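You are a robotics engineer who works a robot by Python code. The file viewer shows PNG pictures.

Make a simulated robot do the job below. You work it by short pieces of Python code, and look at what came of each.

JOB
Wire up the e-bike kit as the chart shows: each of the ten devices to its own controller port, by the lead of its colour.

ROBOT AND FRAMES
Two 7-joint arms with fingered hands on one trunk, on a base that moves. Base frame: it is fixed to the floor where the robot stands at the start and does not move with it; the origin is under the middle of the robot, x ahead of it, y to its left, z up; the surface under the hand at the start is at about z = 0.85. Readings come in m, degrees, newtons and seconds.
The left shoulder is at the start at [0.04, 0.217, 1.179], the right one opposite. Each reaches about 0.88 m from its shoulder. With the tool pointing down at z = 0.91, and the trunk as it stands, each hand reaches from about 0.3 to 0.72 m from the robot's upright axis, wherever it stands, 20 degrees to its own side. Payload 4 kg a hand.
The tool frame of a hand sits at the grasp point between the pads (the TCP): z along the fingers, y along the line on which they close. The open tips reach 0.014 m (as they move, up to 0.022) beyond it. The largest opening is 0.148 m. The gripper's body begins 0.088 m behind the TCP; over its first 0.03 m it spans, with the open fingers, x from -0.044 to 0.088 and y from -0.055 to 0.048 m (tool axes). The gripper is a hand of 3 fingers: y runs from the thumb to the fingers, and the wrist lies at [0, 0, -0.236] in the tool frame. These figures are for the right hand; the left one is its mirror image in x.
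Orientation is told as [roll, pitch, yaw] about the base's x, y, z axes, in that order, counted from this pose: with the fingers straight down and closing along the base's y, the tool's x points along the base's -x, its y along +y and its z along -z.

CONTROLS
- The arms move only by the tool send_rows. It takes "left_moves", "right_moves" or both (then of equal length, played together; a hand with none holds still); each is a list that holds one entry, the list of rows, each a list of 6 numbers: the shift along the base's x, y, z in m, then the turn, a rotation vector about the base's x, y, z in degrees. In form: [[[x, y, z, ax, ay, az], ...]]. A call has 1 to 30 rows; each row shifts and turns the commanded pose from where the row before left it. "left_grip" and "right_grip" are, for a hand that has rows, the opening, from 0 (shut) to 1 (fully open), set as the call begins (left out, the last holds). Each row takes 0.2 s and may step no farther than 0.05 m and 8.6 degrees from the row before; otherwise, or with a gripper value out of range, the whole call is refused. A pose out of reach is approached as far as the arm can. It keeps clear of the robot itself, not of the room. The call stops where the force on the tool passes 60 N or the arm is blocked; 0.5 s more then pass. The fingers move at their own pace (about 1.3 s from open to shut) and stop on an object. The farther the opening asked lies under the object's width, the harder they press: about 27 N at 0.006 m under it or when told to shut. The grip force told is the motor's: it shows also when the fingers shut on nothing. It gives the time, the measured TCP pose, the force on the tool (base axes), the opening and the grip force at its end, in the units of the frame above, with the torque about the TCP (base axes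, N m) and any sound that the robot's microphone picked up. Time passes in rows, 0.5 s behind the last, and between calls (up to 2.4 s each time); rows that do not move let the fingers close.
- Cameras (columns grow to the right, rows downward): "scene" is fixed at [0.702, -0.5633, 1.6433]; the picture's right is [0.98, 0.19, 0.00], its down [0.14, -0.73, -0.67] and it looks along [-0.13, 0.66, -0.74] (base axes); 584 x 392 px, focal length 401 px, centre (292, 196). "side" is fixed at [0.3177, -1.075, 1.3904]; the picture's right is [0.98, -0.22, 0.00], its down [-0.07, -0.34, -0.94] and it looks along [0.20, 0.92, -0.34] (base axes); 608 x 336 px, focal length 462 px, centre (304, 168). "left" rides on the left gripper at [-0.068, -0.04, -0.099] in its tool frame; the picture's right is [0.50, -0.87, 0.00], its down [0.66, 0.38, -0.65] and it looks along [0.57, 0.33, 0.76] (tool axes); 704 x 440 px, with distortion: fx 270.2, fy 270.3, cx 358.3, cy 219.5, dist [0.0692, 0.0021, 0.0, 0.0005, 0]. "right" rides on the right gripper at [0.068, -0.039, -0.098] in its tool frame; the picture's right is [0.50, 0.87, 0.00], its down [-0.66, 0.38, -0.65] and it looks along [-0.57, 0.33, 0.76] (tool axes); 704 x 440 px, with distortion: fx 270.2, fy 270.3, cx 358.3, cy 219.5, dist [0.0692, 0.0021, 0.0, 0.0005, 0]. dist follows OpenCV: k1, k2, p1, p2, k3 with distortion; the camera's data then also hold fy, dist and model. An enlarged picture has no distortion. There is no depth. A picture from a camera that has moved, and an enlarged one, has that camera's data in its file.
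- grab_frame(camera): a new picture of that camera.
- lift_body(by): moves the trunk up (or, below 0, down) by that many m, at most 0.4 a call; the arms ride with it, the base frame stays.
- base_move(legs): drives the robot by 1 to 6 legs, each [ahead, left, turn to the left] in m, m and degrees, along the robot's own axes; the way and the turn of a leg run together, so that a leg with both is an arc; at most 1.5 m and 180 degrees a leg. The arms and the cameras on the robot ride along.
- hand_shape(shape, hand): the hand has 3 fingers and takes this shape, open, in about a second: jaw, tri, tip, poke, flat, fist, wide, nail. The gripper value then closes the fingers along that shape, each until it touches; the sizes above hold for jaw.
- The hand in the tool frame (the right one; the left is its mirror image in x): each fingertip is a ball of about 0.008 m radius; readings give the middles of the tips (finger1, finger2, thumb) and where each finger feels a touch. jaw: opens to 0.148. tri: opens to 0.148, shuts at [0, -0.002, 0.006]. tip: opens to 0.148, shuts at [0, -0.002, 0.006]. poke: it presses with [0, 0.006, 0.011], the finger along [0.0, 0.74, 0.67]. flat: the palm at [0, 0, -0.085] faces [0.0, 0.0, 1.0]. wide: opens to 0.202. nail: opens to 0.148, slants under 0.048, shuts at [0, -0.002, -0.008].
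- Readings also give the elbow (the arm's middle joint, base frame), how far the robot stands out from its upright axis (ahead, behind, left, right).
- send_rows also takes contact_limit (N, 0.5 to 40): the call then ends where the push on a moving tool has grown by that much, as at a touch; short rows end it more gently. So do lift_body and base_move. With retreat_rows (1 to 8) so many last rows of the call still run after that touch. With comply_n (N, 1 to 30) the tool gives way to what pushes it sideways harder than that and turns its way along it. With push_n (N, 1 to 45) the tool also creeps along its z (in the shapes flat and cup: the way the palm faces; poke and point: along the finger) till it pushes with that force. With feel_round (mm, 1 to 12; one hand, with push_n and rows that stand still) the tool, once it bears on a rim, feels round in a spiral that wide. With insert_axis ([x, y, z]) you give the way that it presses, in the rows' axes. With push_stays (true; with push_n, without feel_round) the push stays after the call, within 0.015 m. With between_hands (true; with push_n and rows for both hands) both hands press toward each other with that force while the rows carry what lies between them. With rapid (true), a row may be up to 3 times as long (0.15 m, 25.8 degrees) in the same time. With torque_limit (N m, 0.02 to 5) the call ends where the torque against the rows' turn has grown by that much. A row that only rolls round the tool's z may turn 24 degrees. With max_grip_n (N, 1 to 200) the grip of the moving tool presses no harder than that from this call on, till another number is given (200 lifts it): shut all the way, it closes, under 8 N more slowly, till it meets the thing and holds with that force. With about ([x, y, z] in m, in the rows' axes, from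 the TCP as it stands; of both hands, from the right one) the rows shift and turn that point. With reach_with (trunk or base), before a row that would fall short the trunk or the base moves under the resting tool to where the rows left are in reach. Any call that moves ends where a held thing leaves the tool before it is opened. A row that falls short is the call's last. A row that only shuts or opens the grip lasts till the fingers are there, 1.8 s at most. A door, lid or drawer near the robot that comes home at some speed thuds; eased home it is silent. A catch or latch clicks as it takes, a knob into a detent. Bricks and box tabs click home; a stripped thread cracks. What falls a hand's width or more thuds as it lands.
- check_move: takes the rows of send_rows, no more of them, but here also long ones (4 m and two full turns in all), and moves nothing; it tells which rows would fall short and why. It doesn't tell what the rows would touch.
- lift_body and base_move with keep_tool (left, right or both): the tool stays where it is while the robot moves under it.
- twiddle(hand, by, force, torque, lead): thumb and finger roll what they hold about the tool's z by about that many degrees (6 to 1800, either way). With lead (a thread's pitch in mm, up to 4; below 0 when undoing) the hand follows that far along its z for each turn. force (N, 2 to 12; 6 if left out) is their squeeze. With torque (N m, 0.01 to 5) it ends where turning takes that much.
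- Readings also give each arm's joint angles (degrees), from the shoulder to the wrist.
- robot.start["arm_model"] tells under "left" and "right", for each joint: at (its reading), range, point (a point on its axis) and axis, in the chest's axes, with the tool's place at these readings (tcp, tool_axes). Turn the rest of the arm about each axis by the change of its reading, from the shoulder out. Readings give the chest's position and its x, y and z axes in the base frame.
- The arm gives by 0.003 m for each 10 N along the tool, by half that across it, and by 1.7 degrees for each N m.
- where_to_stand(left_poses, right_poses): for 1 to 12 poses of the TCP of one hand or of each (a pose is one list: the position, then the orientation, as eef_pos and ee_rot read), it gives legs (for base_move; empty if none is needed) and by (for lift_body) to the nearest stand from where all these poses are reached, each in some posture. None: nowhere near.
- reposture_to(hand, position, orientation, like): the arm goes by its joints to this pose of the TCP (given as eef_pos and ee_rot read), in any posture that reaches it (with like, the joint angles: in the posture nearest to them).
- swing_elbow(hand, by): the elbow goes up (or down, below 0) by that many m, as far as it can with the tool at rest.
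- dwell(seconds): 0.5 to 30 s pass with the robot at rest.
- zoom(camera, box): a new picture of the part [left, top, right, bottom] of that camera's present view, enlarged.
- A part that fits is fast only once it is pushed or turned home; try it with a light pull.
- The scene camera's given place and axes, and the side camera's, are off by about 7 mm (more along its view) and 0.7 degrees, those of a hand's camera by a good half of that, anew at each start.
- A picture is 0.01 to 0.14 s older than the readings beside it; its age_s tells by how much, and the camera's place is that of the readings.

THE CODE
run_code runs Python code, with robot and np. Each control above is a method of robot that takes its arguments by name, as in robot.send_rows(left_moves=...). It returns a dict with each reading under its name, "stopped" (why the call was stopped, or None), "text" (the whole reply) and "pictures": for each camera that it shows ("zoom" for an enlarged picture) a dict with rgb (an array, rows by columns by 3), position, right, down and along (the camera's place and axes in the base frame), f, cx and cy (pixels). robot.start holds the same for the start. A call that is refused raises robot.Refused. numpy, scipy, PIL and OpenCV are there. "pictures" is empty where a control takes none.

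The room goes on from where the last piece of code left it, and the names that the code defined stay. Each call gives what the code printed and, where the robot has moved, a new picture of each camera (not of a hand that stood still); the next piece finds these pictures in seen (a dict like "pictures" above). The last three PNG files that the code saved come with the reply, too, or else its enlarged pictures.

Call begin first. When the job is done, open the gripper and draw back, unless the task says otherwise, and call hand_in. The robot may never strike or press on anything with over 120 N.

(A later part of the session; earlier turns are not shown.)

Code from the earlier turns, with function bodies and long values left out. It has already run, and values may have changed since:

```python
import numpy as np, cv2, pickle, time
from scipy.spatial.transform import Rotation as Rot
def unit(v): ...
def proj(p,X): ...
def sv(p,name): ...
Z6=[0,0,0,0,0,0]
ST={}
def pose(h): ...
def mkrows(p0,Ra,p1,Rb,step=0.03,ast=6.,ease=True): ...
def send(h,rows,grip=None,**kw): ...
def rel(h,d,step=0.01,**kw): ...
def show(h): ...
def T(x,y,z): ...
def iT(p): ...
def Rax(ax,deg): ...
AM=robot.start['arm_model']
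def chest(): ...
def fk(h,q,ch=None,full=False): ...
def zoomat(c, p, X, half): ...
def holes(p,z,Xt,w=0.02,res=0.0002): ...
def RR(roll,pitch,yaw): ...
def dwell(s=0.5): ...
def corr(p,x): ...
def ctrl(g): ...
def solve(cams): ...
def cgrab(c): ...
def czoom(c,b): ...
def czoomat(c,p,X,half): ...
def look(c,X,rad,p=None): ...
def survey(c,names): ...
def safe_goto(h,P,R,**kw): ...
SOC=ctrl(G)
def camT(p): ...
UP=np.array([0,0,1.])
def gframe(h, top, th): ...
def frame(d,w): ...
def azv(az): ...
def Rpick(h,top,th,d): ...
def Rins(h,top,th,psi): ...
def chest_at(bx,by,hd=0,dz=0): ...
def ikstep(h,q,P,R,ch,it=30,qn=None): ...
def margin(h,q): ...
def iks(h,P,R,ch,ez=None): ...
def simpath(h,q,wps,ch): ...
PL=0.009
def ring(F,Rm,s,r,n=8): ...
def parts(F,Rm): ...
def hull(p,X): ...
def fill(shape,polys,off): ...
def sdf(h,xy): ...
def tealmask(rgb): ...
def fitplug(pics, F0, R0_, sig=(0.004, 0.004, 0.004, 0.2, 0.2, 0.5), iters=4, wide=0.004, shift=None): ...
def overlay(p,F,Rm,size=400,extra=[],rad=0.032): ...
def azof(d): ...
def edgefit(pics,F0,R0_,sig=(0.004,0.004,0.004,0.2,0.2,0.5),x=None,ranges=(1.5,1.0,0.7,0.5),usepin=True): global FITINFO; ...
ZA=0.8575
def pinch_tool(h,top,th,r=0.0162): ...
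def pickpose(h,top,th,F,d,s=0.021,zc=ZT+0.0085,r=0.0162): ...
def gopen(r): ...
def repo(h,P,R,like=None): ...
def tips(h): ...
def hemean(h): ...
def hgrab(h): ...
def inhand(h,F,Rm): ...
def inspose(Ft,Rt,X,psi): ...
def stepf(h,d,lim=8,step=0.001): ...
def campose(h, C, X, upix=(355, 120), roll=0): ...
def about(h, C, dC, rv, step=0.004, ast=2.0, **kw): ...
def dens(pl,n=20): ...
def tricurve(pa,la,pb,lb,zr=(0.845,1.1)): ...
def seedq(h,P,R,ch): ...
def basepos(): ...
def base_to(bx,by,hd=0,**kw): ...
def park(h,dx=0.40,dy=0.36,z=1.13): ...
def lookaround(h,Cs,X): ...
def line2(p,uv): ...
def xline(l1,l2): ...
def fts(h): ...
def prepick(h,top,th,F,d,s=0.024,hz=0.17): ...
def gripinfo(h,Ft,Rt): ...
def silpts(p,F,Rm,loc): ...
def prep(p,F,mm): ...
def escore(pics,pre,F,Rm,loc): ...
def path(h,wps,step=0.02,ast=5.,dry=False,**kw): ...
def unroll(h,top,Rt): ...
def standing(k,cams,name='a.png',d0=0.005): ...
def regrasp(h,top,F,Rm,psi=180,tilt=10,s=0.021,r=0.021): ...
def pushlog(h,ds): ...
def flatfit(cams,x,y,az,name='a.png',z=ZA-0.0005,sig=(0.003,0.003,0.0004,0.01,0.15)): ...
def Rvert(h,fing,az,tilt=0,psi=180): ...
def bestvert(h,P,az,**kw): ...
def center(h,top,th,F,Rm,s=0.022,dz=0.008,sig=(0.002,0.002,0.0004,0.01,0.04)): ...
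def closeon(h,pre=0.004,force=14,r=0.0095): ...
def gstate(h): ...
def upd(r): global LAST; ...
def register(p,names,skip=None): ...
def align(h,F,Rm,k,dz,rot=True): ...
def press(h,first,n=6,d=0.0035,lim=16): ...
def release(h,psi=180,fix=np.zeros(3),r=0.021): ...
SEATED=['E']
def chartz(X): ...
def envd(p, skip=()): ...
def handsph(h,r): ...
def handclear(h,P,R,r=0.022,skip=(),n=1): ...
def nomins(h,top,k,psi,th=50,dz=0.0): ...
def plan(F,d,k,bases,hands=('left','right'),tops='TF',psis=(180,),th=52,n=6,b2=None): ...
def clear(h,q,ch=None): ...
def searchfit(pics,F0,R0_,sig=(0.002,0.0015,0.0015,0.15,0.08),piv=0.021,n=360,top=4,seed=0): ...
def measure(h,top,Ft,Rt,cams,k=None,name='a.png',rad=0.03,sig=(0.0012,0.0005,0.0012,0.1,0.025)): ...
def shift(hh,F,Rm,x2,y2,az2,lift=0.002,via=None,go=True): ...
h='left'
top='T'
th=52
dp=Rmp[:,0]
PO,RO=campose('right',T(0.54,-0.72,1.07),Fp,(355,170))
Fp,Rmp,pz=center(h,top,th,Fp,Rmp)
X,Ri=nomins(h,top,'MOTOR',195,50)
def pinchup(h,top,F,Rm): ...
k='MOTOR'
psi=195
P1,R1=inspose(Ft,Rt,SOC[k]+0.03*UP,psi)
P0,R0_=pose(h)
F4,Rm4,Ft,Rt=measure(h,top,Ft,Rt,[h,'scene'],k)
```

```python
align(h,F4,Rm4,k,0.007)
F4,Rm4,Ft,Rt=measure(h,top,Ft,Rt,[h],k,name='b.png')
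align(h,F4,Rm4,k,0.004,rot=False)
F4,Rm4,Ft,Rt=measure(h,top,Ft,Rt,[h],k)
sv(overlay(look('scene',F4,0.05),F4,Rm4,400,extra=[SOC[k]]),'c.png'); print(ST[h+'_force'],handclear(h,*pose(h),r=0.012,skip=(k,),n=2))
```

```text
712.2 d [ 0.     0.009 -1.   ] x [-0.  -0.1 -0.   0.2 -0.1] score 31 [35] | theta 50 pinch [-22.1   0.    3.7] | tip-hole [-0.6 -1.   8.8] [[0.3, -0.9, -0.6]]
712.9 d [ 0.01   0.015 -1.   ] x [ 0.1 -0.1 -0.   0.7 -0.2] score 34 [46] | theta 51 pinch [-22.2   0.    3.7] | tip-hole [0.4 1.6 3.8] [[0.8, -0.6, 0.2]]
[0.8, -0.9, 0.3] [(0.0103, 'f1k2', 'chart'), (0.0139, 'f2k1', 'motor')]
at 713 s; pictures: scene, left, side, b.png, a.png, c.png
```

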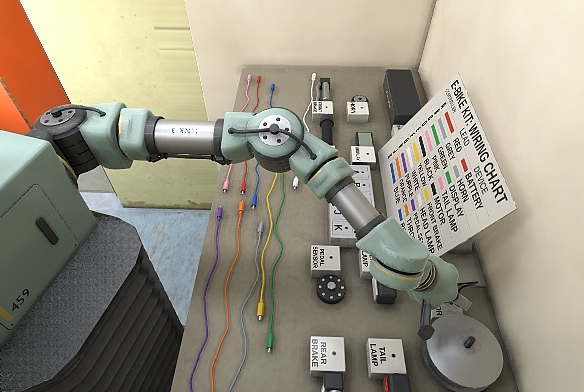

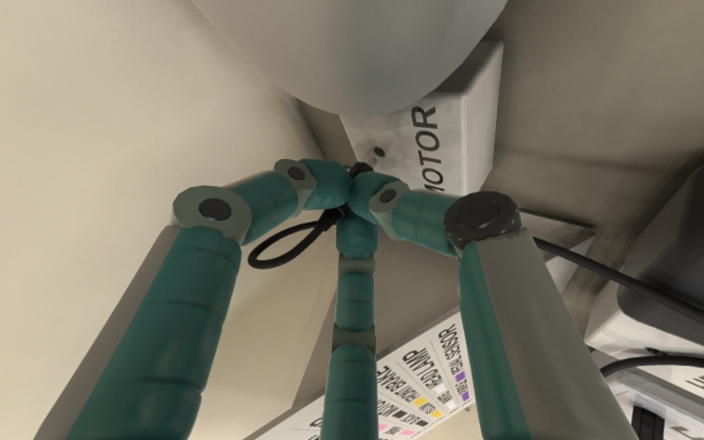

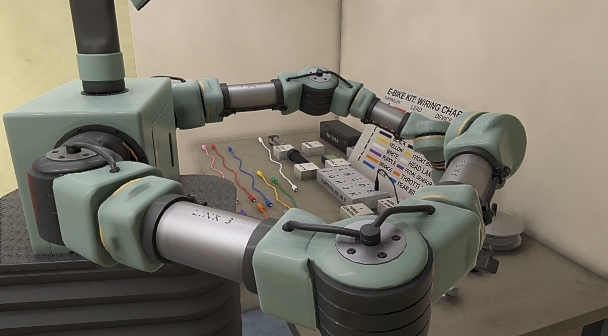

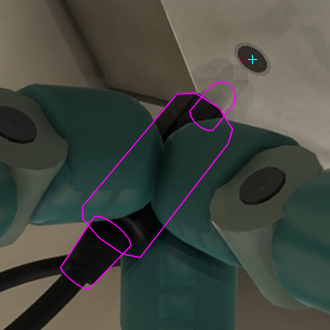

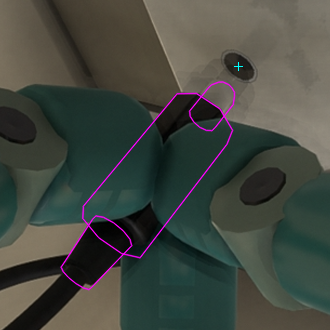

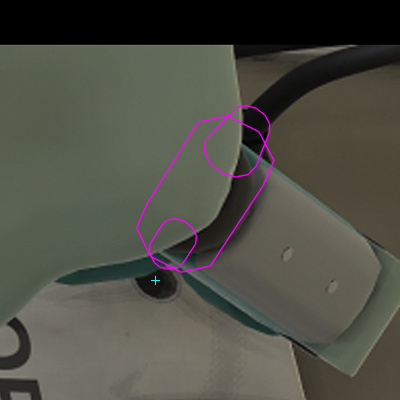

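```python
res=press(h,T(-0.0003,-0.0009,-0.002),n=7); print(res)
F,Rm=standing(k,[h],d0=0.0 if res=='snap' else 0.005)
```

```text
713.7 [ 0.902  -0.2784  0.9162] F [-0.6  0.2  2.6] gf 13.7 [[-0.0064, 0.004, 0.0055], [0.0058, 0.0058, 0.0045], [0.0, -0.0006, 0.0061]]
714.5 [ 0.9029 -0.2781  0.9149] F [-1.  -0.   5.5] gf 14.4 [[-0.0052, 0.0042, 0.0054], [0.0061, 0.0054, 0.0051], [-0.0003, -0.0022, 0.006]]
715.4 [ 0.9026 -0.277   0.9126] F [-0.8 -0.2  7.3] gf 14.5 [[-0.0062, 0.0052, 0.0058], [0.0063, 0.005, 0.0068], None]
716.4 [ 0.9029 -0.2784  0.9103] F [0.2 0.1 8.3] gf 14.2 [[-0.0061, 0.0052, 0.0098], [0.0054, 0.0065, 0.0087], None]
717.4 [ 0.903  -0.2779  0.9063] F [-1.2 -1.1 10.1] gf 13.9 [[-0.0068, 0.0055, 0.0113], [0.0053, 0.006, 0.0091], None]
718.0 [ 0.9034 -0.2771  0.9052] F [-0.8 -0.9 12.7] gf 14.1 [[-0.0071, 0.0048, 0.0108], [0.0046, 0.0058, 0.0093], None]
718.7 [ 0.9028 -0.2775  0.902 ] F [-1.9  1.  13.7] gf 14.1 [[-0.0063, 0.005, 0.0109], [0.0055, 0.0058, 0.0081], None]
end
reg [None]
MOTOR face-hole mm [ 0.4 -0.3  4.2] d [-0.099  0.088 -0.991] 33 [42]
at 719 s; pictures: scene, left, side, a.png
```

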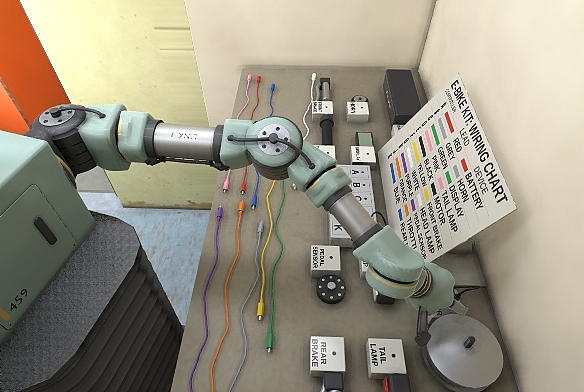

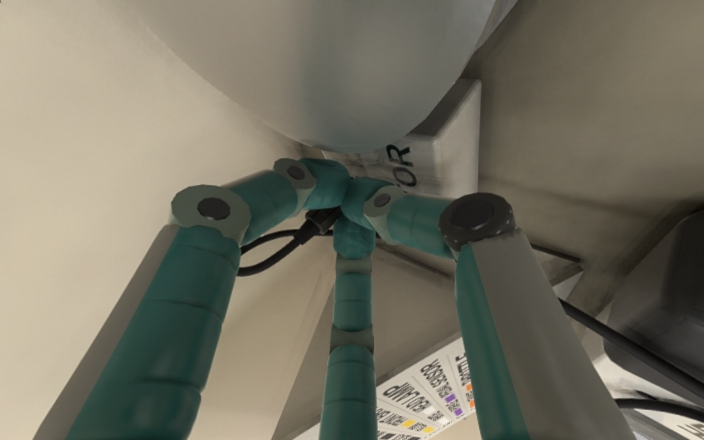

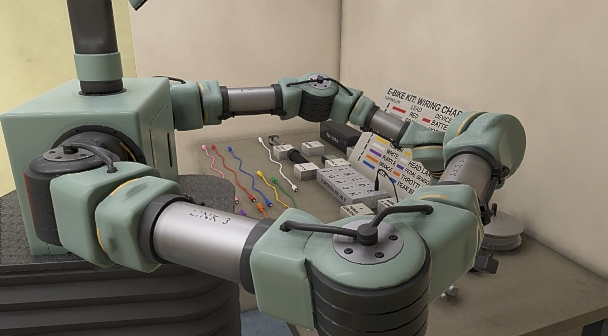

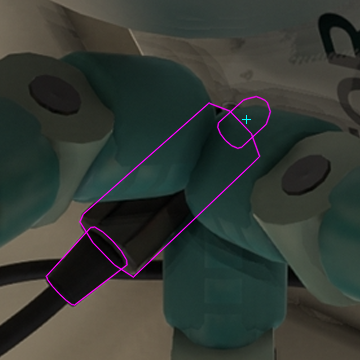

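```python
send(h,[[0,0,0.0035,0,0,0]]*2); print(ST[h+'_force'])
r=send(h,[Z6,[0,0,0.002,0,0,0],[0,0,0.004,0,0,0],[0,0,0.004,0,0,0],[0,0,0.003,0,0,0]],grip=gopen(0.019)); print(pose(h)[0],ST[h+'_force'],r.get(h+'_touch'))
F,Rm=standing(k,[h,'scene'],d0=0.005)
sv(np.hstack([look(h,SOC[k]+0.003*UP,0.018)['rgb'][:392],look('scene',SOC[k]+0.003*UP,0.018)['rgb']]),'b.png')
```

```text
[-0.4, 0.8, 5.1]
[ 0.9341 -0.1289  0.912 ] [-0.9, 0.1, 1.1] [None, None, [-0.0041, -0.0248, 0.0163]]
reg [None, None]
MOTOR face-hole mm [0.2 0.6 3.8] d [-0.081 -0.007 -0.997] 101 [109, 33]
at 722 s; pictures: scene, left, side, a.png, b.png
```

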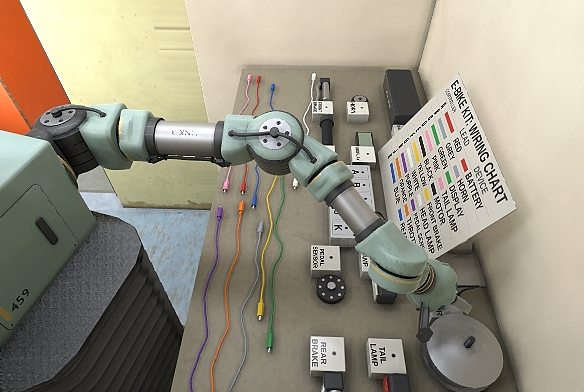

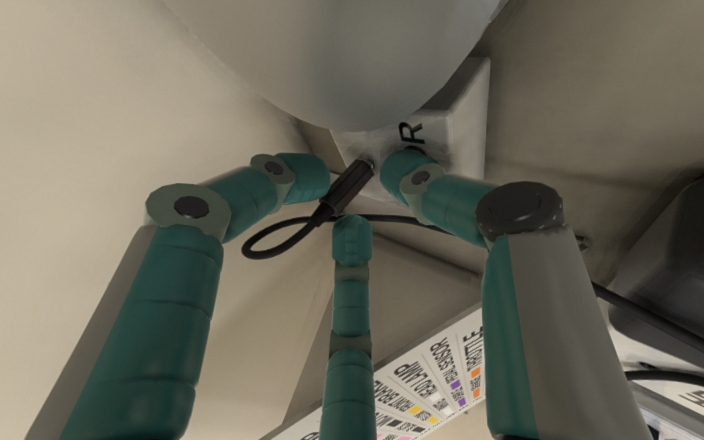

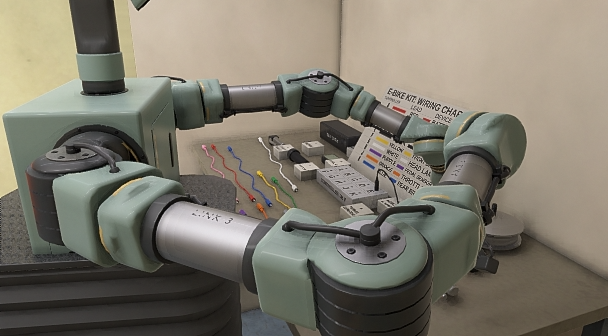

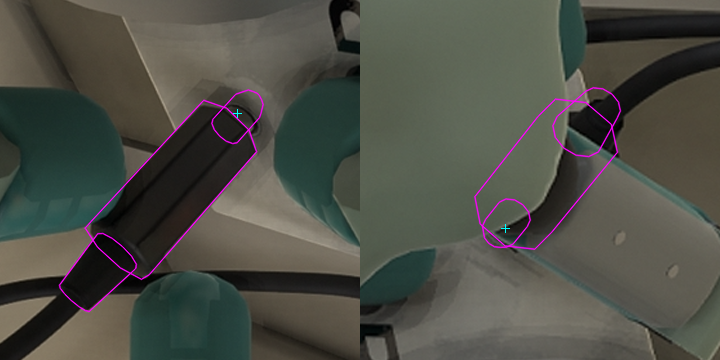

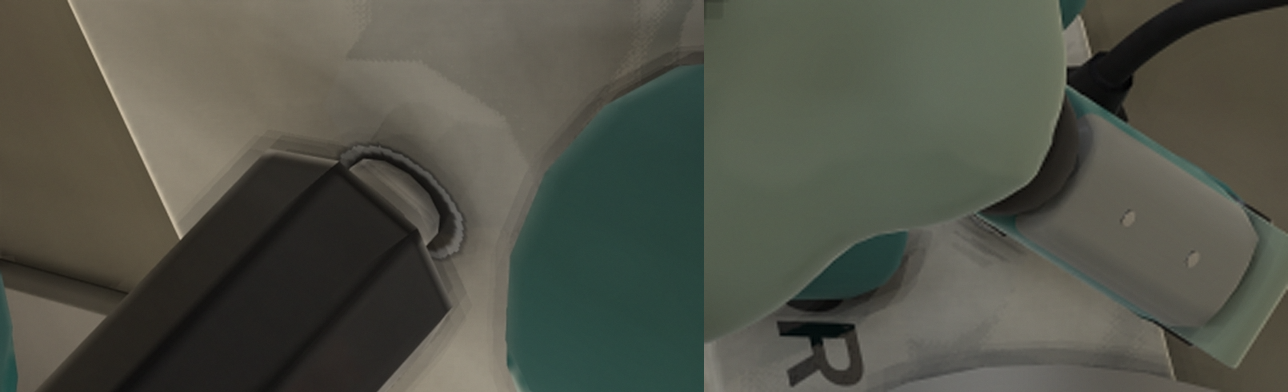

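```python
def repinch(h,top,F,Rm,s=0.023,w=0.0005,force=16):
    p,Pc,Rc=hgrab(h); Gm,u=gframe(h,top,52); M=Pc+Rc@(np.array([0,0,0.0045])-u*0.0035)
    wv=Rc@Gm[:,2]; wv=unit(wv-UP*wv[2]); e=F-s*Rm[:,0]+w*wv-M; print('move',(iT(e)*1000).round(1))
    rel(h,e,step=0.004); r=send(h,[Z6]*4,grip=gopen(0.0095),max_grip_n=force); gstate(h); print(iT(r[h+'_mean force']))
def rock(h,psi,amps=(0.002,0.003,0.003),d=0.003,lim=14):
    a=azv(psi); b=azv(psi+90)
    for A in amps:
        f=ST[h+'_force'][2]; dz=d if f<lim-4 else 0.0
        pts=[np.zeros(3)]+[A*(a*np.cos(t)+b*np.sin(t)) for t in np.arange(9)*np.pi/4]+[np.zeros(3)]
        rows=[[float(v) for v in (q-p_)-UP*dz/10]+[0,0,0] for p_,q in zip(pts[:-1],pts[1:])]
        r=send(h,rows); print('rock',ST['time_s'],iT(pose(h)[0]),'F',iT(r[h+'_force']).round(1),r.get(h+'_touch'))
        if 'snap' in r['text']: return 'snap'
        if r['stopped'] or r.get(h+'_touch') is None: return 'lost'
    return 'end'
repinch(h,top,F,Rm)
res=press(h,0.002*azv(psi)-0.001*UP,n=2,lim=7); print(res)
F,Rm=standing(k,[h],d0=0.0 if res=='snap' else 0.004,name='b.png')
if res in('end','limit'):
    res=rock(h,psi); print(res); F,Rm=standing(k,[h],d0=0.0 if res=='snap' else 0.004)
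```

```text
move [ 6.4  0.2 -0.2]
724.7 gf 15.7 gap 0.0117 [[-0.0107, 0.0058, 0.005], [0.0115, 0.0061, 0.0062], [0.0002, -0.0132, 0.0053]] [[-0.006, 0.0054, 0.0046], [0.0069, 0.004, 0.0046], [0.0, -0.0092, 0.0095]]
[-1.2968 -0.0635  0.02  ]
725.9 [ 0.9079 -0.2766  0.9111] F [-0.8 -0.6  4.6] gf 16.6 [[-0.0058, 0.0061, 0.0053], [0.0066, 0.0049, 0.0052], [-0.0002, -0.0081, 0.008]]
726.6 [ 0.906  -0.2773  0.9112] F [-1.9  0.   8.5] gf 16.0 [[-0.0058, 0.0055, 0.0047], [0.0067, 0.0062, 0.0052], [0.0001, -0.0066, 0.0078]]
limit
reg [None]
MOTOR face-hole mm [ 0.3 -0.2  4.1] d [-0.025  0.02  -0.999] 35 [34]
rock 729.2 [ 0.9075 -0.2773  0.9087] F [-3.7  0.4  9.2] [[-0.0063, 0.0067, 0.0037], [0.0058, 0.0059, 0.0046], [-0.0002, -0.007, 0.0083]]
  >> heard: snap
rock 731.6 [ 0.9068 -0.2777  0.9044] F [-3.8  0.5 10. ] [[-0.006, 0.0074, 0.0044], [0.0069, 0.0075, 0.0056], [0.0005, -0.0062, 0.0081]]
snap
reg [None]
MOTOR face-hole mm [-0.4  0.4 -0.1] d [ 0. -0. -1.] 28 [27]
at 732 s; pictures: scene, left, side, b.png, a.png
```

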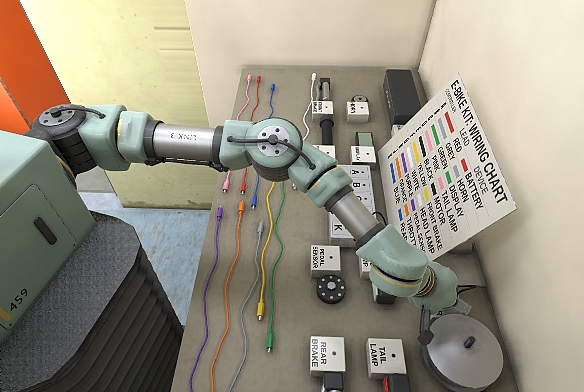

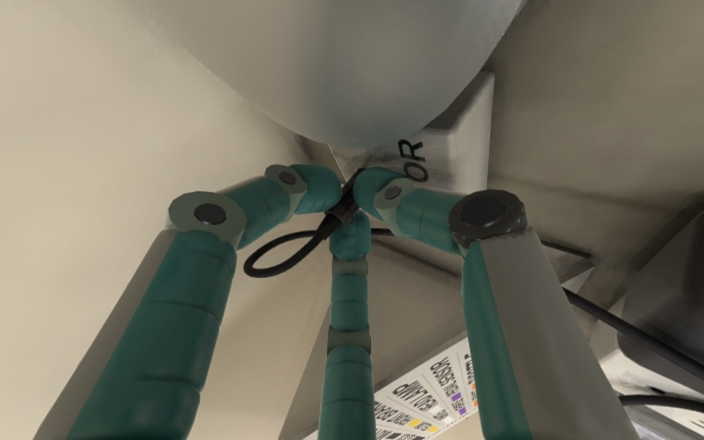

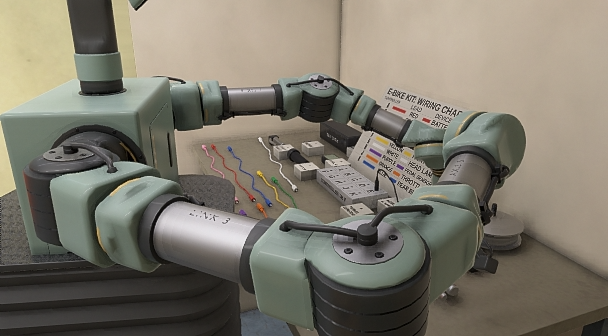

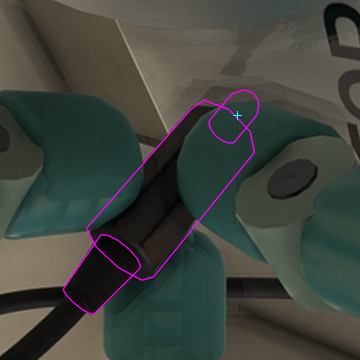

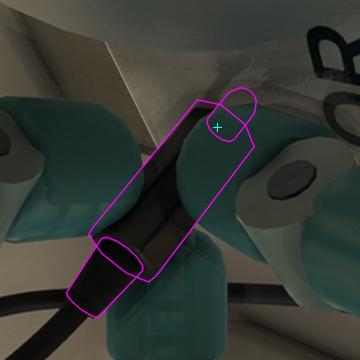

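```python
def release(h,psi=180,fix=np.zeros(3),r=0.019):
    f=ST[h+'_force'][2]; up=max(0,(f-3)/1.5*0.001)
    rr=send(h,[[float(v) for v in fix/2+up/2*UP]+[0,0,0]]*2); print('unloaded',iT(rr[h+'_force']).round(1))
    rr=send(h,[Z6,Z6,[0,0,0.003,0,0,0],[0,0,0.002,0,0,0]],grip=gopen(r)); print(iT(rr[h+'_force']).round(1),rr.get(h+'_touch'))
    rel(h,0.016*azv(psi)+0.006*UP,step=0.005)
release(h,psi)
F,Rm=standing(k,[h],d0=0.0,name='a.png'); sv(look(h,SOC[k]+0.003*UP,0.018),'b.png')
SEATED.append(k)
r=rel(h,0.05*azv(psi)+0.05*UP,step=0.008,contact_limit=2.5)
path(h,[(T(0.72,-0.27,1.05),pose(h)[1])],step=0.025); dwell()
sv(look('scene',T(0.82,-0.2,0.9),0.2),'c.png')
```

```text
unloaded [-2.6  1.9  5.1]
[ 0.2 -0.7  0.8] None
reg [None]
MOTOR face-hole mm [ 0.1 -0.1  0.2] d [-0.013  0.002 -1.   ] 76 [47]
sim [ 121.   29. -123.  108. -136.   92.  -98.] 0.0001 24 (0.289, 'REAR')
at 743 s; pictures: scene, left, side, a.png, b.png, c.png
```

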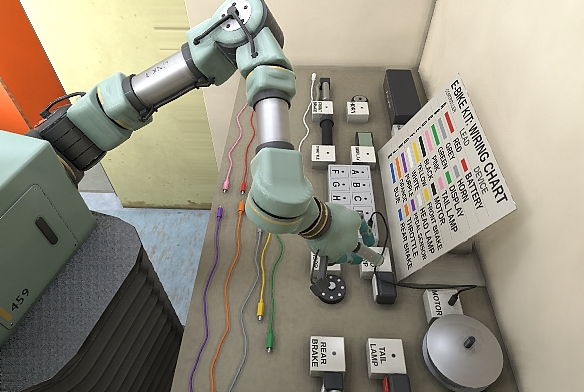

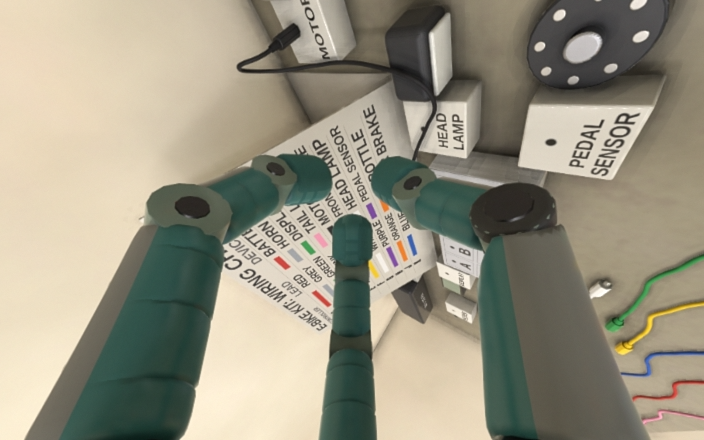

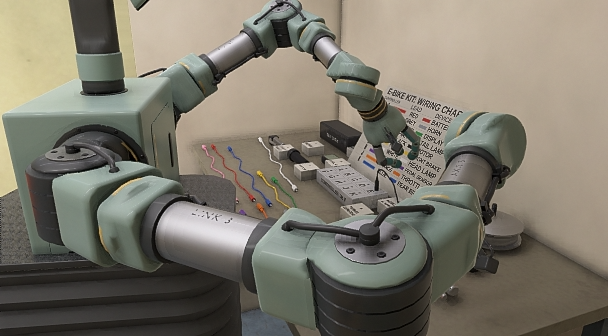

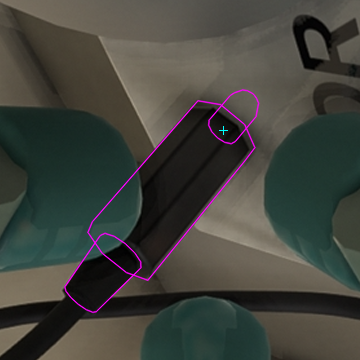

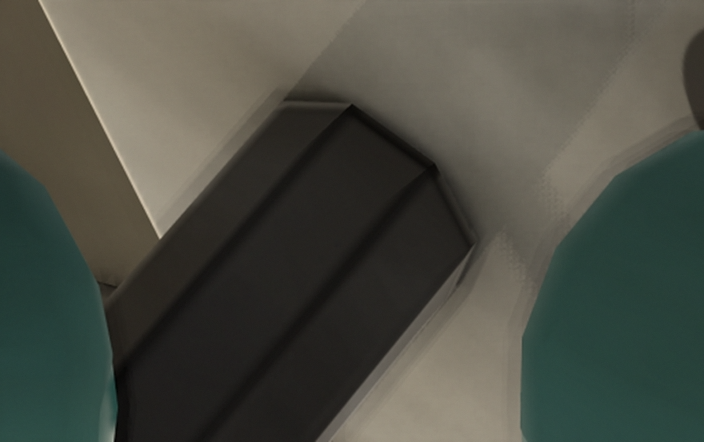

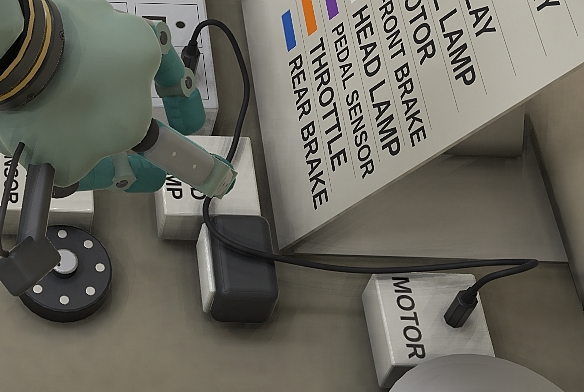

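```python
src='''
def plan(F,d,k,bases,hands=('left','right'),tops='TF',psis=(180,),th=52,n=6,b2s=(None,),via=None):
    out=[]
    for h in hands:
        for top in tops:
            Pp,Rp=pickpose(h,top,th,F,d,s=0.022); hc=handclear(h,Pp,Rp)
            for b in bases:
                ch=chest_at(*b); sh=ch[0]+ch[1]@np.array(AM[h]['point'][1])
                if np.linalg.norm(Pp-0.236*Rp[:,2]-sh)>0.635: continue
                q=seedq(h,Pp,Rp,ch)
                if q is None: continue
                c0=clear(h,q,ch); col=colclear(h,q,ch)
                for psi in psis:
                  X,Ri=nomins(h,top,k,psi,th); hc2=handclear(h,X,Ri,r=0.014,skip=(k,'ctrl') if len(k)==1 else (k,))
                  for b2 in b2s:
                    ch2=ch if b2 is None else chest_at(*b2); M=ch[1]@ch2[1].T; tr=lambda P:ch[0]+M@(P-ch2[0])
                    if np.linalg.norm(tr(X-0.236*Ri[:,2])-sh)>0.63: continue
                    o,w,mm,ez=simpath(h,q,[(Pp+0.08*UP,Rp)]+(via(h,top) if via else [])+[(tr(X+0.08*UP+0.08*azv(psi)),M@Ri),(tr(X),M@Ri)],ch)
                    if w>0.002: continue
                    c1=min(clear(h,x,ch2) for x in o[-2:])
                    sc=min(mm,margin(h,q),25)+min(0,min(c0[0],c1[0],col)-0.04)*600+min(0,min(q[5],o[-1][5])-40)*0.5+min(0,hc[0]-0.004)*2000+min(0,hc2[0]-0.004)*2000-(0 if b2 is None else 3)
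                    out.append((sc,h,top,b,b2,psi,q.round(0),o[-1],mm,c0,col,c1,hc,hc2))
    out.sort(key=lambda t:-t[0])
    for o in out[:n]: print(round(o[0]),*o[1:])
    return out
def colclear(h,q,ch):
    P,R,pts,ax=fk(h,q,ch,True); el=pts[3]; wr=P-0.236*R[:,2]; best=9
    for p,r in [(el,0.085)]+[(el+(wr-el)*k,0.06) for k in (0.33,0.66,1)]+[(P-0.12*R[:,2],0.05)]:
        v=ch[1].T@(p-ch[0]); a=np.maximum(np.abs(v[:2])-[0.12,0.07],0); d=np.array([np.linalg.norm(a)-0.11,v[2]+0.115])
        best=min(best,np.linalg.norm(np.maximum(d,0))+min(d.max(),0)-r)
    return round(float(best),3)
'''
open('/workdir/lib/h13.py','w').write(src); exec(src)
path('left',[(T(0.58,-0.08,1.12),Rax(UP,20)@Rpick('left','T',30,azv(-60)))],step=0.04,ast=8); show('left')
park('right',dx=0.38,dy=0.3)
base_to(0.06,-0.12,0); print(ST['stands out'])
Fr=T(0.449,0.0364,ZA)
print('first end'); o=plan(Fr,azv(-90),'A',[(bx,by,hd) for bx in (0.0,0.06) for by in (-0.25,-0.15,-0.05) for hd in (0,)],hands=['left'],psis=(180,),n=4,via=lambda h,top:[(T(0.56,-0.42,0.95),Rpick(h,top,52,azv(-85)))])
print('second'); o=plan(T(0.54,0.08,ZA),azv(90),'BATT',[(0.10,by,hd) for by in (0.1,0.18) for hd in (20,30)],hands=['right'],psis=(170,),n=3)
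o=plan(T(0.54,0.08,ZA),azv(90),'BATT',[(0.08,by,hd) for by in (-0.3,-0.2) for hd in (0,20)],hands=['left'],psis=(165,),b2s=[(0.1,0.0,-15),(0.1,0.1,-15)],n=3)
```

```text
sim [ 121.   83.  -91.  125. -110.  101.  -12.] 0.0 19 (0.256, 'table')
left p [0.5863, 0.0121, 1.1184] rpy [-29.6, -0.2, 59.6] F [0.1, 0.3, -0.5] gap 0.0223 gf 0.0 q [123.1, 82.9, -92.4, 125.7, -110.4, 101.3, -10.9] elb [0.3067, 0.2567, 1.2103]
right p [0.4928, -0.6456, 1.1292] rpy [-0.1, -0.1, 53.8] F [-0.6, -0.1, -0.4] gap 0.0262 gf 0.0 q [115.6, 60.4, -85.6, 117.5, -117.2, 136.3, 40.4] elb [0.3183, -0.8447, 1.2728]
base [ 0.0307 -0.1265  0.3   ]
[0.447, 0.276, 0.644, 0.587]
first end
25 left T (0.06, -0.25, 0) None 180 [  46.   75.  -66.   96.  -68.   75. -112.] [  93.   46. -111.   80. -127.   50. -143.] 29 (0.085, 'table') 0.268 (0.155, 'ctrl') (0.1121, 'cam', 'THR') (0.0357, 'f1tip', 'DISP')
21 left T (0.06, -0.15, 0) None 180 [ 43.  67. -62. 109. -79.  63. -89.] [  95.   35. -115.   84. -135.   55. -127.] 21 (0.085, 'table') 0.196 (0.152, 'ctrl') (0.1121, 'cam', 'THR') (0.0357, 'f1tip', 'DISP')
16 left T (0.0, -0.15, 0) None 180 [ 49.  60. -62.  96. -80.  72. -94.] [  91.   28. -110.   64. -123.   51. -143.] 16 (0.085, 'table') 0.243 (0.155, 'ctrl') (0.1121, 'cam', 'THR') (0.0357, 'f1tip', 'DISP')
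12 left T (0.0, -0.25, 0) None 180 [  52.   66.  -66.   83.  -73.   83. -115.] [  89.   36. -107.   59. -114.   48. -160.] 12 (0.085, 'table') 0.277 (0.152, 'ctrl') (0.1121, 'cam', 'THR') (0.0357, 'f1tip', 'DISP')
second
-3 right T (0.1, 0.18, 30) None 170 [  65.   96. -104.  123.  -47.   26.  -93.] [  88.   24. -107.   55. -142.   77. -118.] 15 (0.085, 'table') 0.21 (0.128, 'chart') (0.0764, 'f1k2', 'ctrl') (-0.0017, 'f1k1', 'battery')
1 left F (0.08, -0.2, 0) (0.1, 0.0, -15) 165 [  96.   13. -132.   97. -139.  125.    9.] [  79.   50.  -86.   59. -115.   53.   58.] 15 (0.085, 'table') 0.157 (0.086, 'wall') (0.0764, 'Tk2', 'ctrl') (-0.0015, 'Tk1', 'battery')
0 left F (0.08, -0.3, 20) (0.1, 0.0, -15) 165 [  95.    1. -133.   82. -142.  115.   -5.] [  78.   50.  -85.   59. -116.   53.   58.] 15 (0.085, 'table') 0.153 (0.086, 'wall') (0.0764, 'Tk2', 'ctrl') (-0.0015, 'Tk1', 'battery')
0 left F (0.08, -0.2, 20) (0.1, 0.0, -15) 165 [  91.   -9. -126.   76. -148.  128.  -10.] [  77.   50.  -82.   59. -118.   54.   57.] 15 (0.085, 'table') 0.115 (0.086, 'wall') (0.0764, 'Tk2', 'ctrl') (-0.0015, 'Tk1', 'battery')
at 753 s; pictures: scene, right, left, side
```

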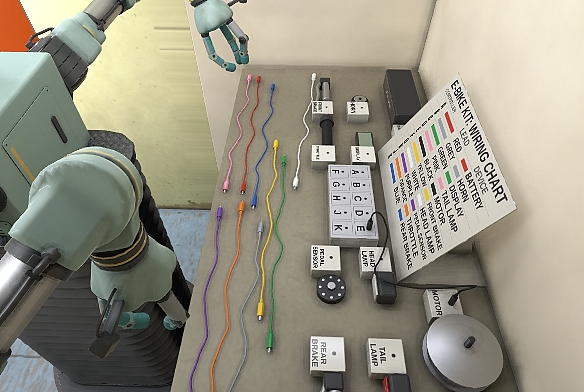

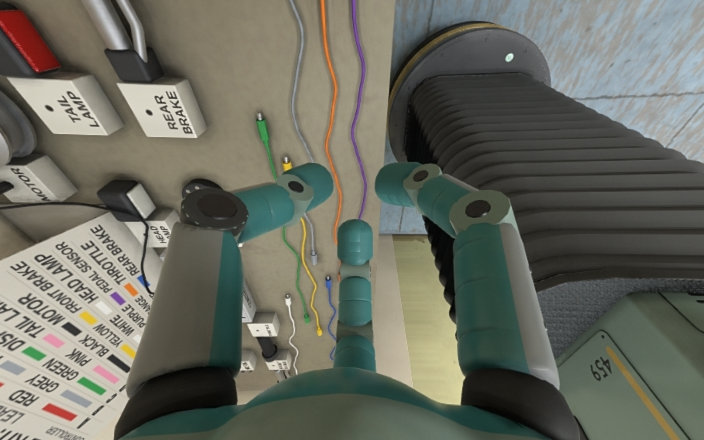

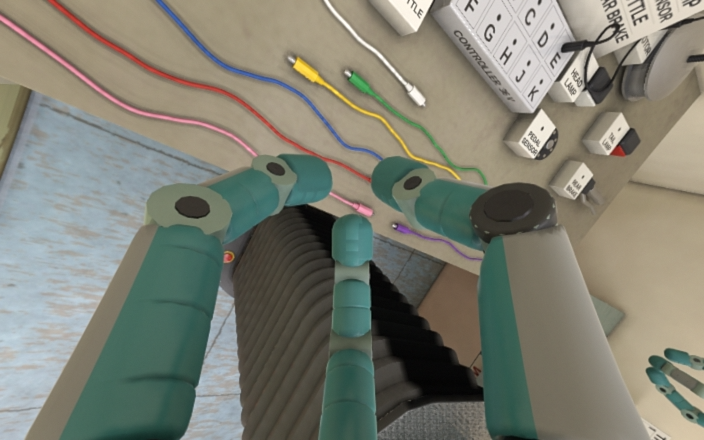

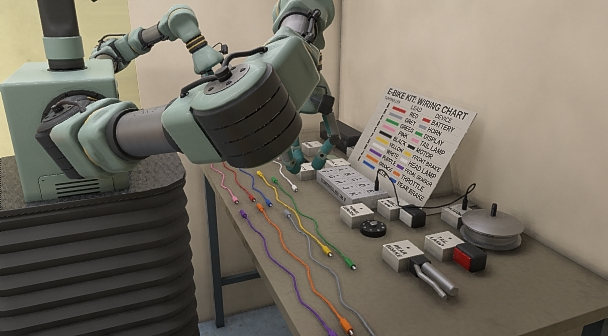

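```python
src='''
def base_to(bx,by,hd=0,**kw):
    x,y,h0=ST['robot x, y, heading']; cx,cR=chest(); h0=np.degrees(np.arctan2(cR[1,0],cR[0,0])); b0=basepos()
    ext=lambda a:0.12*abs(np.cos(np.radians(a)))+0.07*abs(np.sin(np.radians(a)))+0.11
    assert bx+ext(hd)<0.356 and by>-0.37 and by<0.3
    turn=float(9.2+hd-h0); w=T(bx,by,0)-np.array([x,y,0])
    if bx>b0[0]: d=Rax(UP,-(9.2+hd))@w; legs=[[0,0,turn],[float(d[0]),float(d[1]),0]]
    else: d=Rax(UP,-h0)@w; legs=[[float(d[0]),float(d[1]),0],[0,0,turn]]
    legs=[l for l in legs if abs(l[2])>1 or np.hypot(l[0],l[1])>0.004]
    if not legs: return
    # room for the arms at the end
    ch=chest_at(bx,by,hd,cx[2]-1.178)
    for a in ('left','right'):
        if kw.get('keep_tool') in (a,'both'): continue
        q=ST[a+'_joint angles']; c=min(clear(a,q,ch),handclear(a,*fk(a,q,ch),r=ST[a+'_finger_gap']/2+0.008)[::2])
        assert c[0]>0.02,(a,c)
    r=upd(robot.base_move(legs=legs,**kw)); print('base',basepos()); return r
def register(p,names,skip=None):
    ob=[]
    for k in names:
        X=SOC[k]; uv=proj(p,X)[0]; H,W=p['rgb'].shape[:2]
        if not(12<uv[0]<W-12 and 12<uv[1]<H-12) or (X-p['position'])@p['along']<0.02: continue
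        s=p['f']/((X-p['position'])@p['along'])
        if skip is not None and min(sdf(hull(p,v).astype(float),uv[None])[0] for n,v in parts(*skip).items() if n!='cab')<0.0036*s*abs(unit(X-p['position'])[2])+0.0008*s: continue
        hs=holes(p,X[2],iT(X),w=0.012,res=0.00015); v=unit(X-p['position'])
        if hs and 0.0059<hs[0][2]<0.0078:
            e=X-hs[0][1]; M=np.eye(3)-np.outer(v,v)
            if np.linalg.norm(M@e)<0.0035: ob.append((M,e))
    q=dict(p); q['reg']=None; q['nreg']=len(ob)
    if ob:
        for it in range(2):
            A=sum(M for M,e in ob)/0.00012**2+np.eye(3)/0.0008**2; t=np.linalg.solve(A,sum(M@e for M,e in ob)/0.00012**2)
            rs=[np.linalg.norm(M@(e-t)) for M,e in ob]
            if len(ob)>2 and max(rs)>0.0004: ob.pop(int(np.argmax(rs)))
        q['reg']=t; q['position']=p['position']+t
    return q
def measure(h,top,Ft,Rt,cams,k=None,name='a.png',rad=0.03,sig=(0.0012,0.0005,0.0012,0.1,0.025),extra=()):
    p,Pc,Rc=hgrab(h); X=None if k is None else SOC[k]
    l=gframe(h,top,52)[0][:,1]; d=Rt[:,0]; C=Ft-0.021*d; C=C-l*(C@l); d=unit(d-l*(d@l)*0.7); Rt=frame(d,np.cross(d,l)); Ft=C+0.021*d
    Fe=Pc+Rc@Ft; Re=Rc@Rt; allc=list(cams)+list(extra)
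    pics=[look(c,Fe-0.005*Re[:,0],0.07,p if c==h else None) for c in allc]; rg=[]
    if k:
        nb=[n for n in sorted(SOC,key=lambda n:np.linalg.norm(SOC[n]-X))[:8] if n not in SEATED and np.linalg.norm(SOC[n]-X)<0.13]
        for i,c in enumerate(allc):
            q=register(pics[i],nb,(Fe,Re))
            if c==h and len(nb)>2:
                q2=register(look(c,X+T(-0.03,0,0),0.13,p),nb,(Fe,Re))
                if q2['nreg']>q['nreg']: q=dict(pics[i]); q['reg']=q2['reg']; q['nreg']=q2['nreg']; q['position']=q['position']+q2['reg']
            pics[i]=q; rg.append(None if q['reg'] is None else (q['nreg'],(iT(q['reg'])*1000).round(1).tolist()))
        if h in cams and pics[cams.index(h)]['reg'] is not None: Pc=Pc+pics[cams.index(h)]['reg']; Fe=Pc+Rc@Ft
    F,Rm,x,sc,n=searchfit(pics[:len(cams)],Fe,Re,sig=sig)
    Ft=Rc.T@(F-Pc); Rt=unroll(h,top,Rc.T@Rm); tp=(np.array(ST[h+'_fingertips'])-Ft)@Rt*1000; sd=tp[np.argsort(-np.abs(tp[:,1]))[:2]].mean(0)
    print(ST['time_s'],'d',iT(Rm[:,0]).round(3),'x',(x*[1e3,1e3,1e3,57.3,57.3]).round(1),'score',round(sc),n,'| theta',round(np.degrees(np.arcsin(Rt[2,0]))),'pinch',sd.round(1),'| tip-hole',None if X is None else (1000*iT(F+PL*Rm[:,0]-X)).round(1),rg)
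    if name: sv(np.hstack([overlay(p,F,Rm,330,extra=[] if X is None else [X],rad=rad) for p in pics]),name)
    return F,Rm,Ft,Rt
def aim(h,top,Ft,Rt,k,psi,cams=None,extra=('scene',),lean=1.5):
    cams=cams or [h]; dv=unit(-UP-np.tan(np.radians(lean))*azv(psi))
    F,Rm,Ft,Rt=measure(h,top,Ft,Rt,cams,k,name=None); pred=None
    for dz in (0.007,0.0045):
        tip=F+PL*Rm[:,0]
        if pred is not None: tip=0.65*tip+0.35*pred
        rv=np.cross(Rm[:,0],dv); rv*=(np.linalg.norm(rv)>0.02)
        P,R=pose(h); dR=Rot.from_rotvec(rv).as_matrix(); pred=SOC[k]+dz*UP
        send(h,mkrows(P,R,pred+dR@(P-tip),dR@R,0.007,3,ease=False)+[Z6])
        F,Rm,Ft,Rt=measure(h,top,Ft,Rt,cams,k,name='a.png' if dz<0.005 else None,extra=extra if dz<0.005 else ())
    tip=0.65*(F+PL*Rm[:,0])+0.35*pred
    return SOC[k]-tip,Ft,Rt
def seat(h,e,psi,force=18):
    rows=[[float(e[0]),float(e[1]),float(e[2]+0.003),0,0,0],Z6]+[[0,0,-0.002,0,0,0]]*3; res='end'
    for i in range(5):
        r=send(h,rows,max_grip_n=force); f=iT(r[h+'_force']); print(ST['time_s'],iT(pose(h)[0]),'F',f.round(1),'gf',ST[h+'_gripper_force'],r.get(h+'_touch'))
        if 'snap' in r['text']: return 'snap'
        if r['stopped'] or r.get(h+'_touch') is None: return 'lost'
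        if f[2]>6.5: break
        rows=[[float(v) for v in (0.0003*azv(psi)-0.0017*UP)]+[0,0,0]]*2
    return rock(h,psi)
'''
open('/workdir/lib/h14.py','w').write(src); exec(src)
base_to(0.06,-0.22,0)
h='left'; top='T'
park('right',dx=0.38,dy=0.36); send('right',[Z6],grip=1)
Fp,Rmp=flatfit(['scene','right'],0.449,0.0364,-90)
prepick(h,top,th,Fp,Rmp[:,0],s=0.022)
Fp,Rmp,pz=center(h,top,th,Fp,Rmp)
sv(overlay(pz,Fp,Rmp,400,extra=tips(h),rad=0.045),'b.png')
```

```text
base [ 0.0626 -0.2232  0.4   ]
right p [0.5319, -0.5044, 1.1302] rpy [-0.1, 0.0, 69.5] F [-0.1, 0.5, -0.6] gap 0.0262 gf 0.0 q [120.7, 67.3, -92.3, 113.0, -122.0, 139.6, 25.7] elb [0.368, -0.7104, 1.2685]
flat [0.4487 0.037  0.857 ] -89.1 94 [98]
q [  44.   73.  -64.  101.  -70.   69. -105.] (0.085, 'table') (0.201, 'wall')
left p [0.4339, 0.128, 0.9002] rpy [-52.0, -0.1, 10.1] F [0.1, 0.5, 0.6] gap 0.0284 gf 0.0 q [50.4, 76.2, -67.4, 105.4, -68.8, 69.2, -101.5] elb [0.1314, 0.3745, 1.1178]
plug [0.4468 0.0358 0.8571] -89.2 pinch [-0.0231  0.0004  0.0114] yaw -0.1 [111]
at 768 s; pictures: scene, right, left, side, a.png, b.png
```

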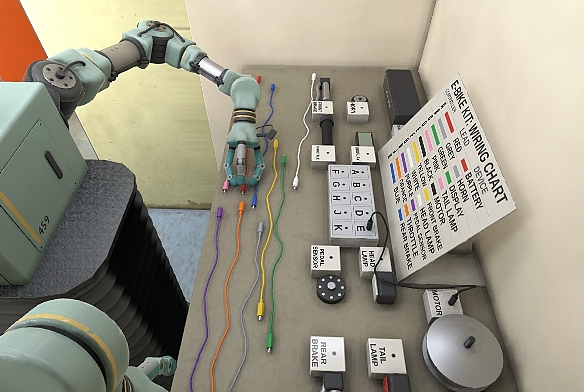

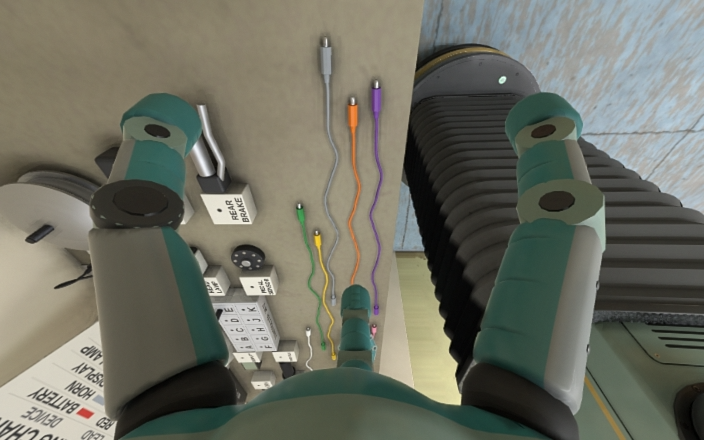

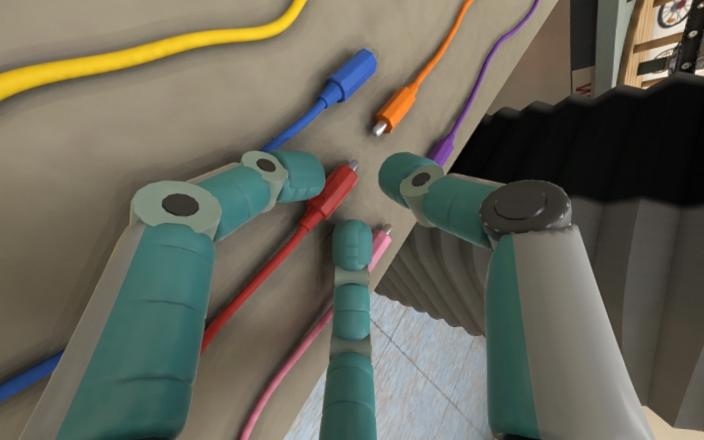

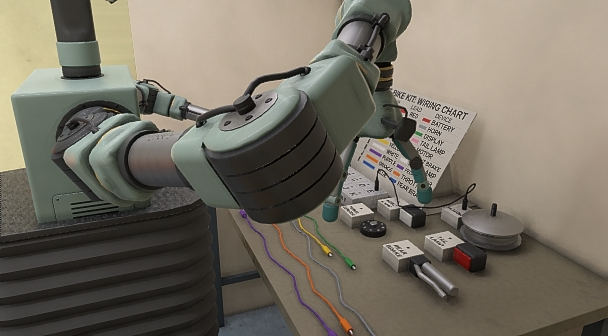

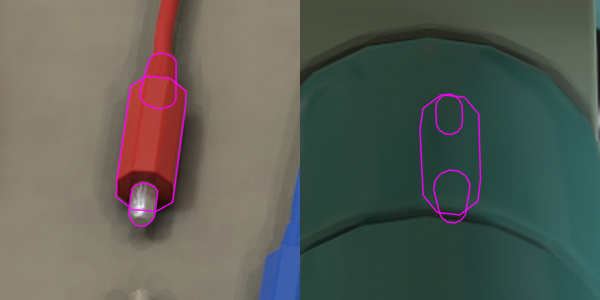

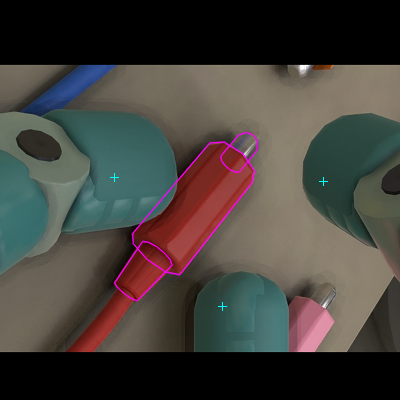

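```python
def Rcarry(h,top,az,up=25): return Rax(azv(az-90),up)@Rpick(h,top,52,azv(az))
k='A'; psi=180; P0,R0_=pose(h); X,Ri=nomins(h,top,k,psi)
W1=[(T(0.46,0.10,1.05),R0_),(T(0.50,0.14,1.40),Rcarry(h,top,-55)),(T(0.53,0.10,1.48),Rcarry(h,top,-50))]
W2=[(T(0.605,-0.11,1.47),Rcarry(h,top,-60))]
W3=[(T(0.605,-0.11,1.425),Rcarry(h,top,-60)),(T(0.605,-0.02,1.35),Rcarry(h,top,-55)),(T(0.62,0.13,1.2),Rcarry(h,top,-30,0))]
print(path(h,W1+W2+W3+[(X+0.1*UP+0.05*azv(psi),Ri),(X,Ri)],dry=True))
o,_,_,_=simpath(h,np.array(ST[h+'_joint angles']),W1+W2+W3,chest()); print([clear(h,x) for x in o])
```

```text
sim [  87.   45. -102.   85. -139.   56. -139.] 0.0001 25 (0.148, 'THR')
True
[(0.2, 'wall'), (0.208, 'wall'), (0.245, 'wall'), (0.343, 'table'), (0.306, 'table'), (0.248, 'table'), (0.219, 'wall')]
at 768 s; pictures: scene, side
```

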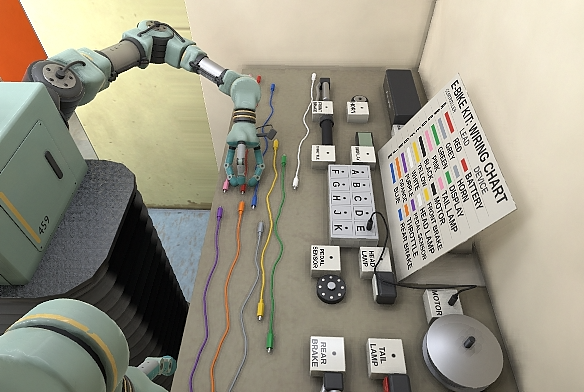

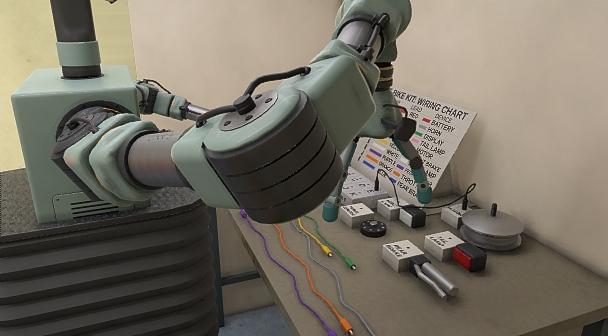

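```python
F4,Rm4,Ft,Rt=pinchup(h,top,Fp,Rmp)
path(h,W1,step=0.03,ast=6); path(h,W2,step=0.02); dwell(1); gstate(h)
```

```text
STOPPED: stopped in row 7 (left hand): the force on the tool changed by as much as was asked; the commanded pose now lies on the row's line, as far along as the tool got
touch1 0.8709 None
STOPPED: stopped in row 5 (left hand): the force on the tool changed by as much as was asked; the commanded pose now lies on the row's line, as far along as the tool got
touch2 0.8684 [0.8, -0.3, 1.0]
shut 0.8647 [-0.4, 0.59, 3.54] 14.0 [[-0.0113, 0.001, 0.0039], [0.011, 0.0022, 0.0031], [-0.0003, -0.0078, 0.0035]] [[-0.0054, 0.0031, 0.0048], [0.005, 0.0036, 0.0056], [-0.0003, -0.0046, 0.007]]
775.9 gf 14.4 gap 0.0106 [[-0.0113, 0.001, 0.0039], [0.0105, 0.0029, 0.0047], [0.0008, -0.0069, 0.0027]] [[-0.0061, 0.004, 0.0048], [0.0059, 0.0038, 0.0045], [0.0003, -0.002, 0.0049]]
775.9 d [ 0.024 -0.999 -0.034] x [-0.5 -0.1 -0.   1.9  0.4] score 47 [51] | theta 54 pinch [-21.5   0.5   3.6] | tip-hole None []
sim [114.  61. -46.  80. -91.  95. -38.] 0.0001 40 (0.2, 'wall')
sim [107.  38. -47.  83. -96.  79. -25.] 0.0 58 (0.339, 'table')
786.7 gf 14.4 gap 0.0103 [[-0.0095, 0.0032, 0.0049], [0.0096, 0.0031, 0.0037], [0.0008, -0.0069, 0.0027]] [[-0.0064, 0.0052, 0.0057], [0.0053, 0.003, 0.0049], [0.0003, -0.0022, 0.0055]]
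at 787 s; pictures: scene, left, side, b.png
```

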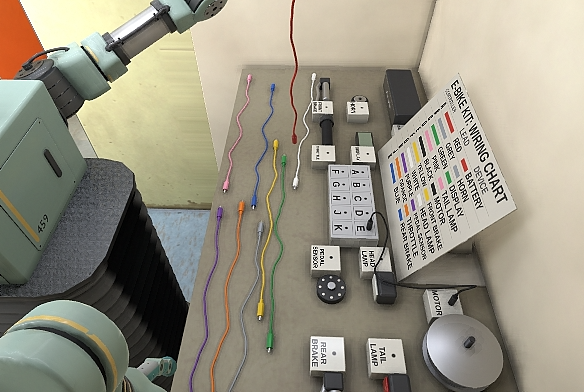

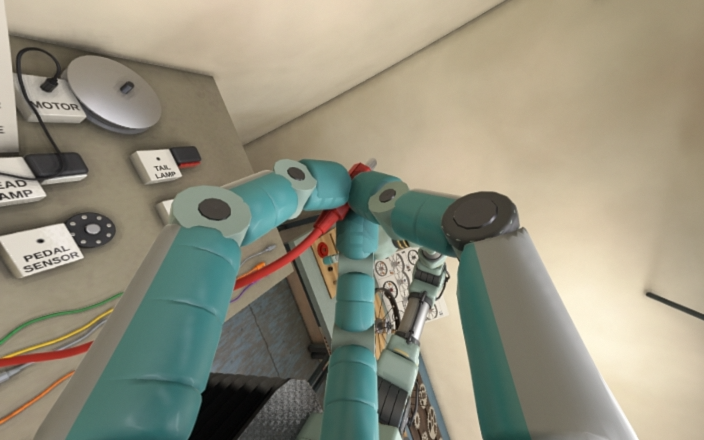

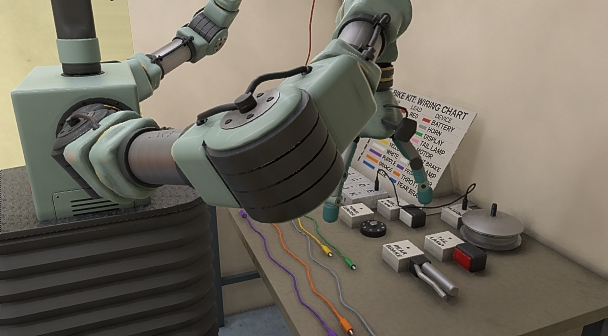

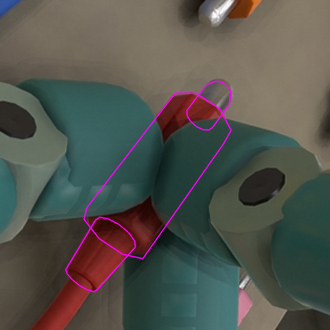

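```python
def findcol(p,lo,hi,smin=120,vmin=60):
    hsv=cv2.cvtColor(p['rgb'],cv2.COLOR_RGB2HSV); H_=hsv[...,0].astype(int)
    m=(((H_-lo)%180)<=((hi-lo)%180))&(hsv[...,1]>smin)&(hsv[...,2]>vmin); return m
ims=[]
for i in range(5):
    p=cgrab('scene'); ims.append(p['rgb'][0:330,230:370]); print(ST['time_s'])
    if i<4: dwell(0.5)
sv(np.hstack(ims),'a.png'); show(h)
```

```text
786.7
789.7
790.3
791.0
791.6
left p [0.6148, -0.0117, 1.4695] rpy [-76.6, 0.2, 39.2] F [0.0, 0.0, -0.3] gap 0.0103 gf 14.1 q [107.7, 38.2, -46.8, 83.6, -96.1, 79.8, -23.8] elb [0.3413, 0.2666, 1.2961]
at 792 s; pictures: scene, side, a.png
```

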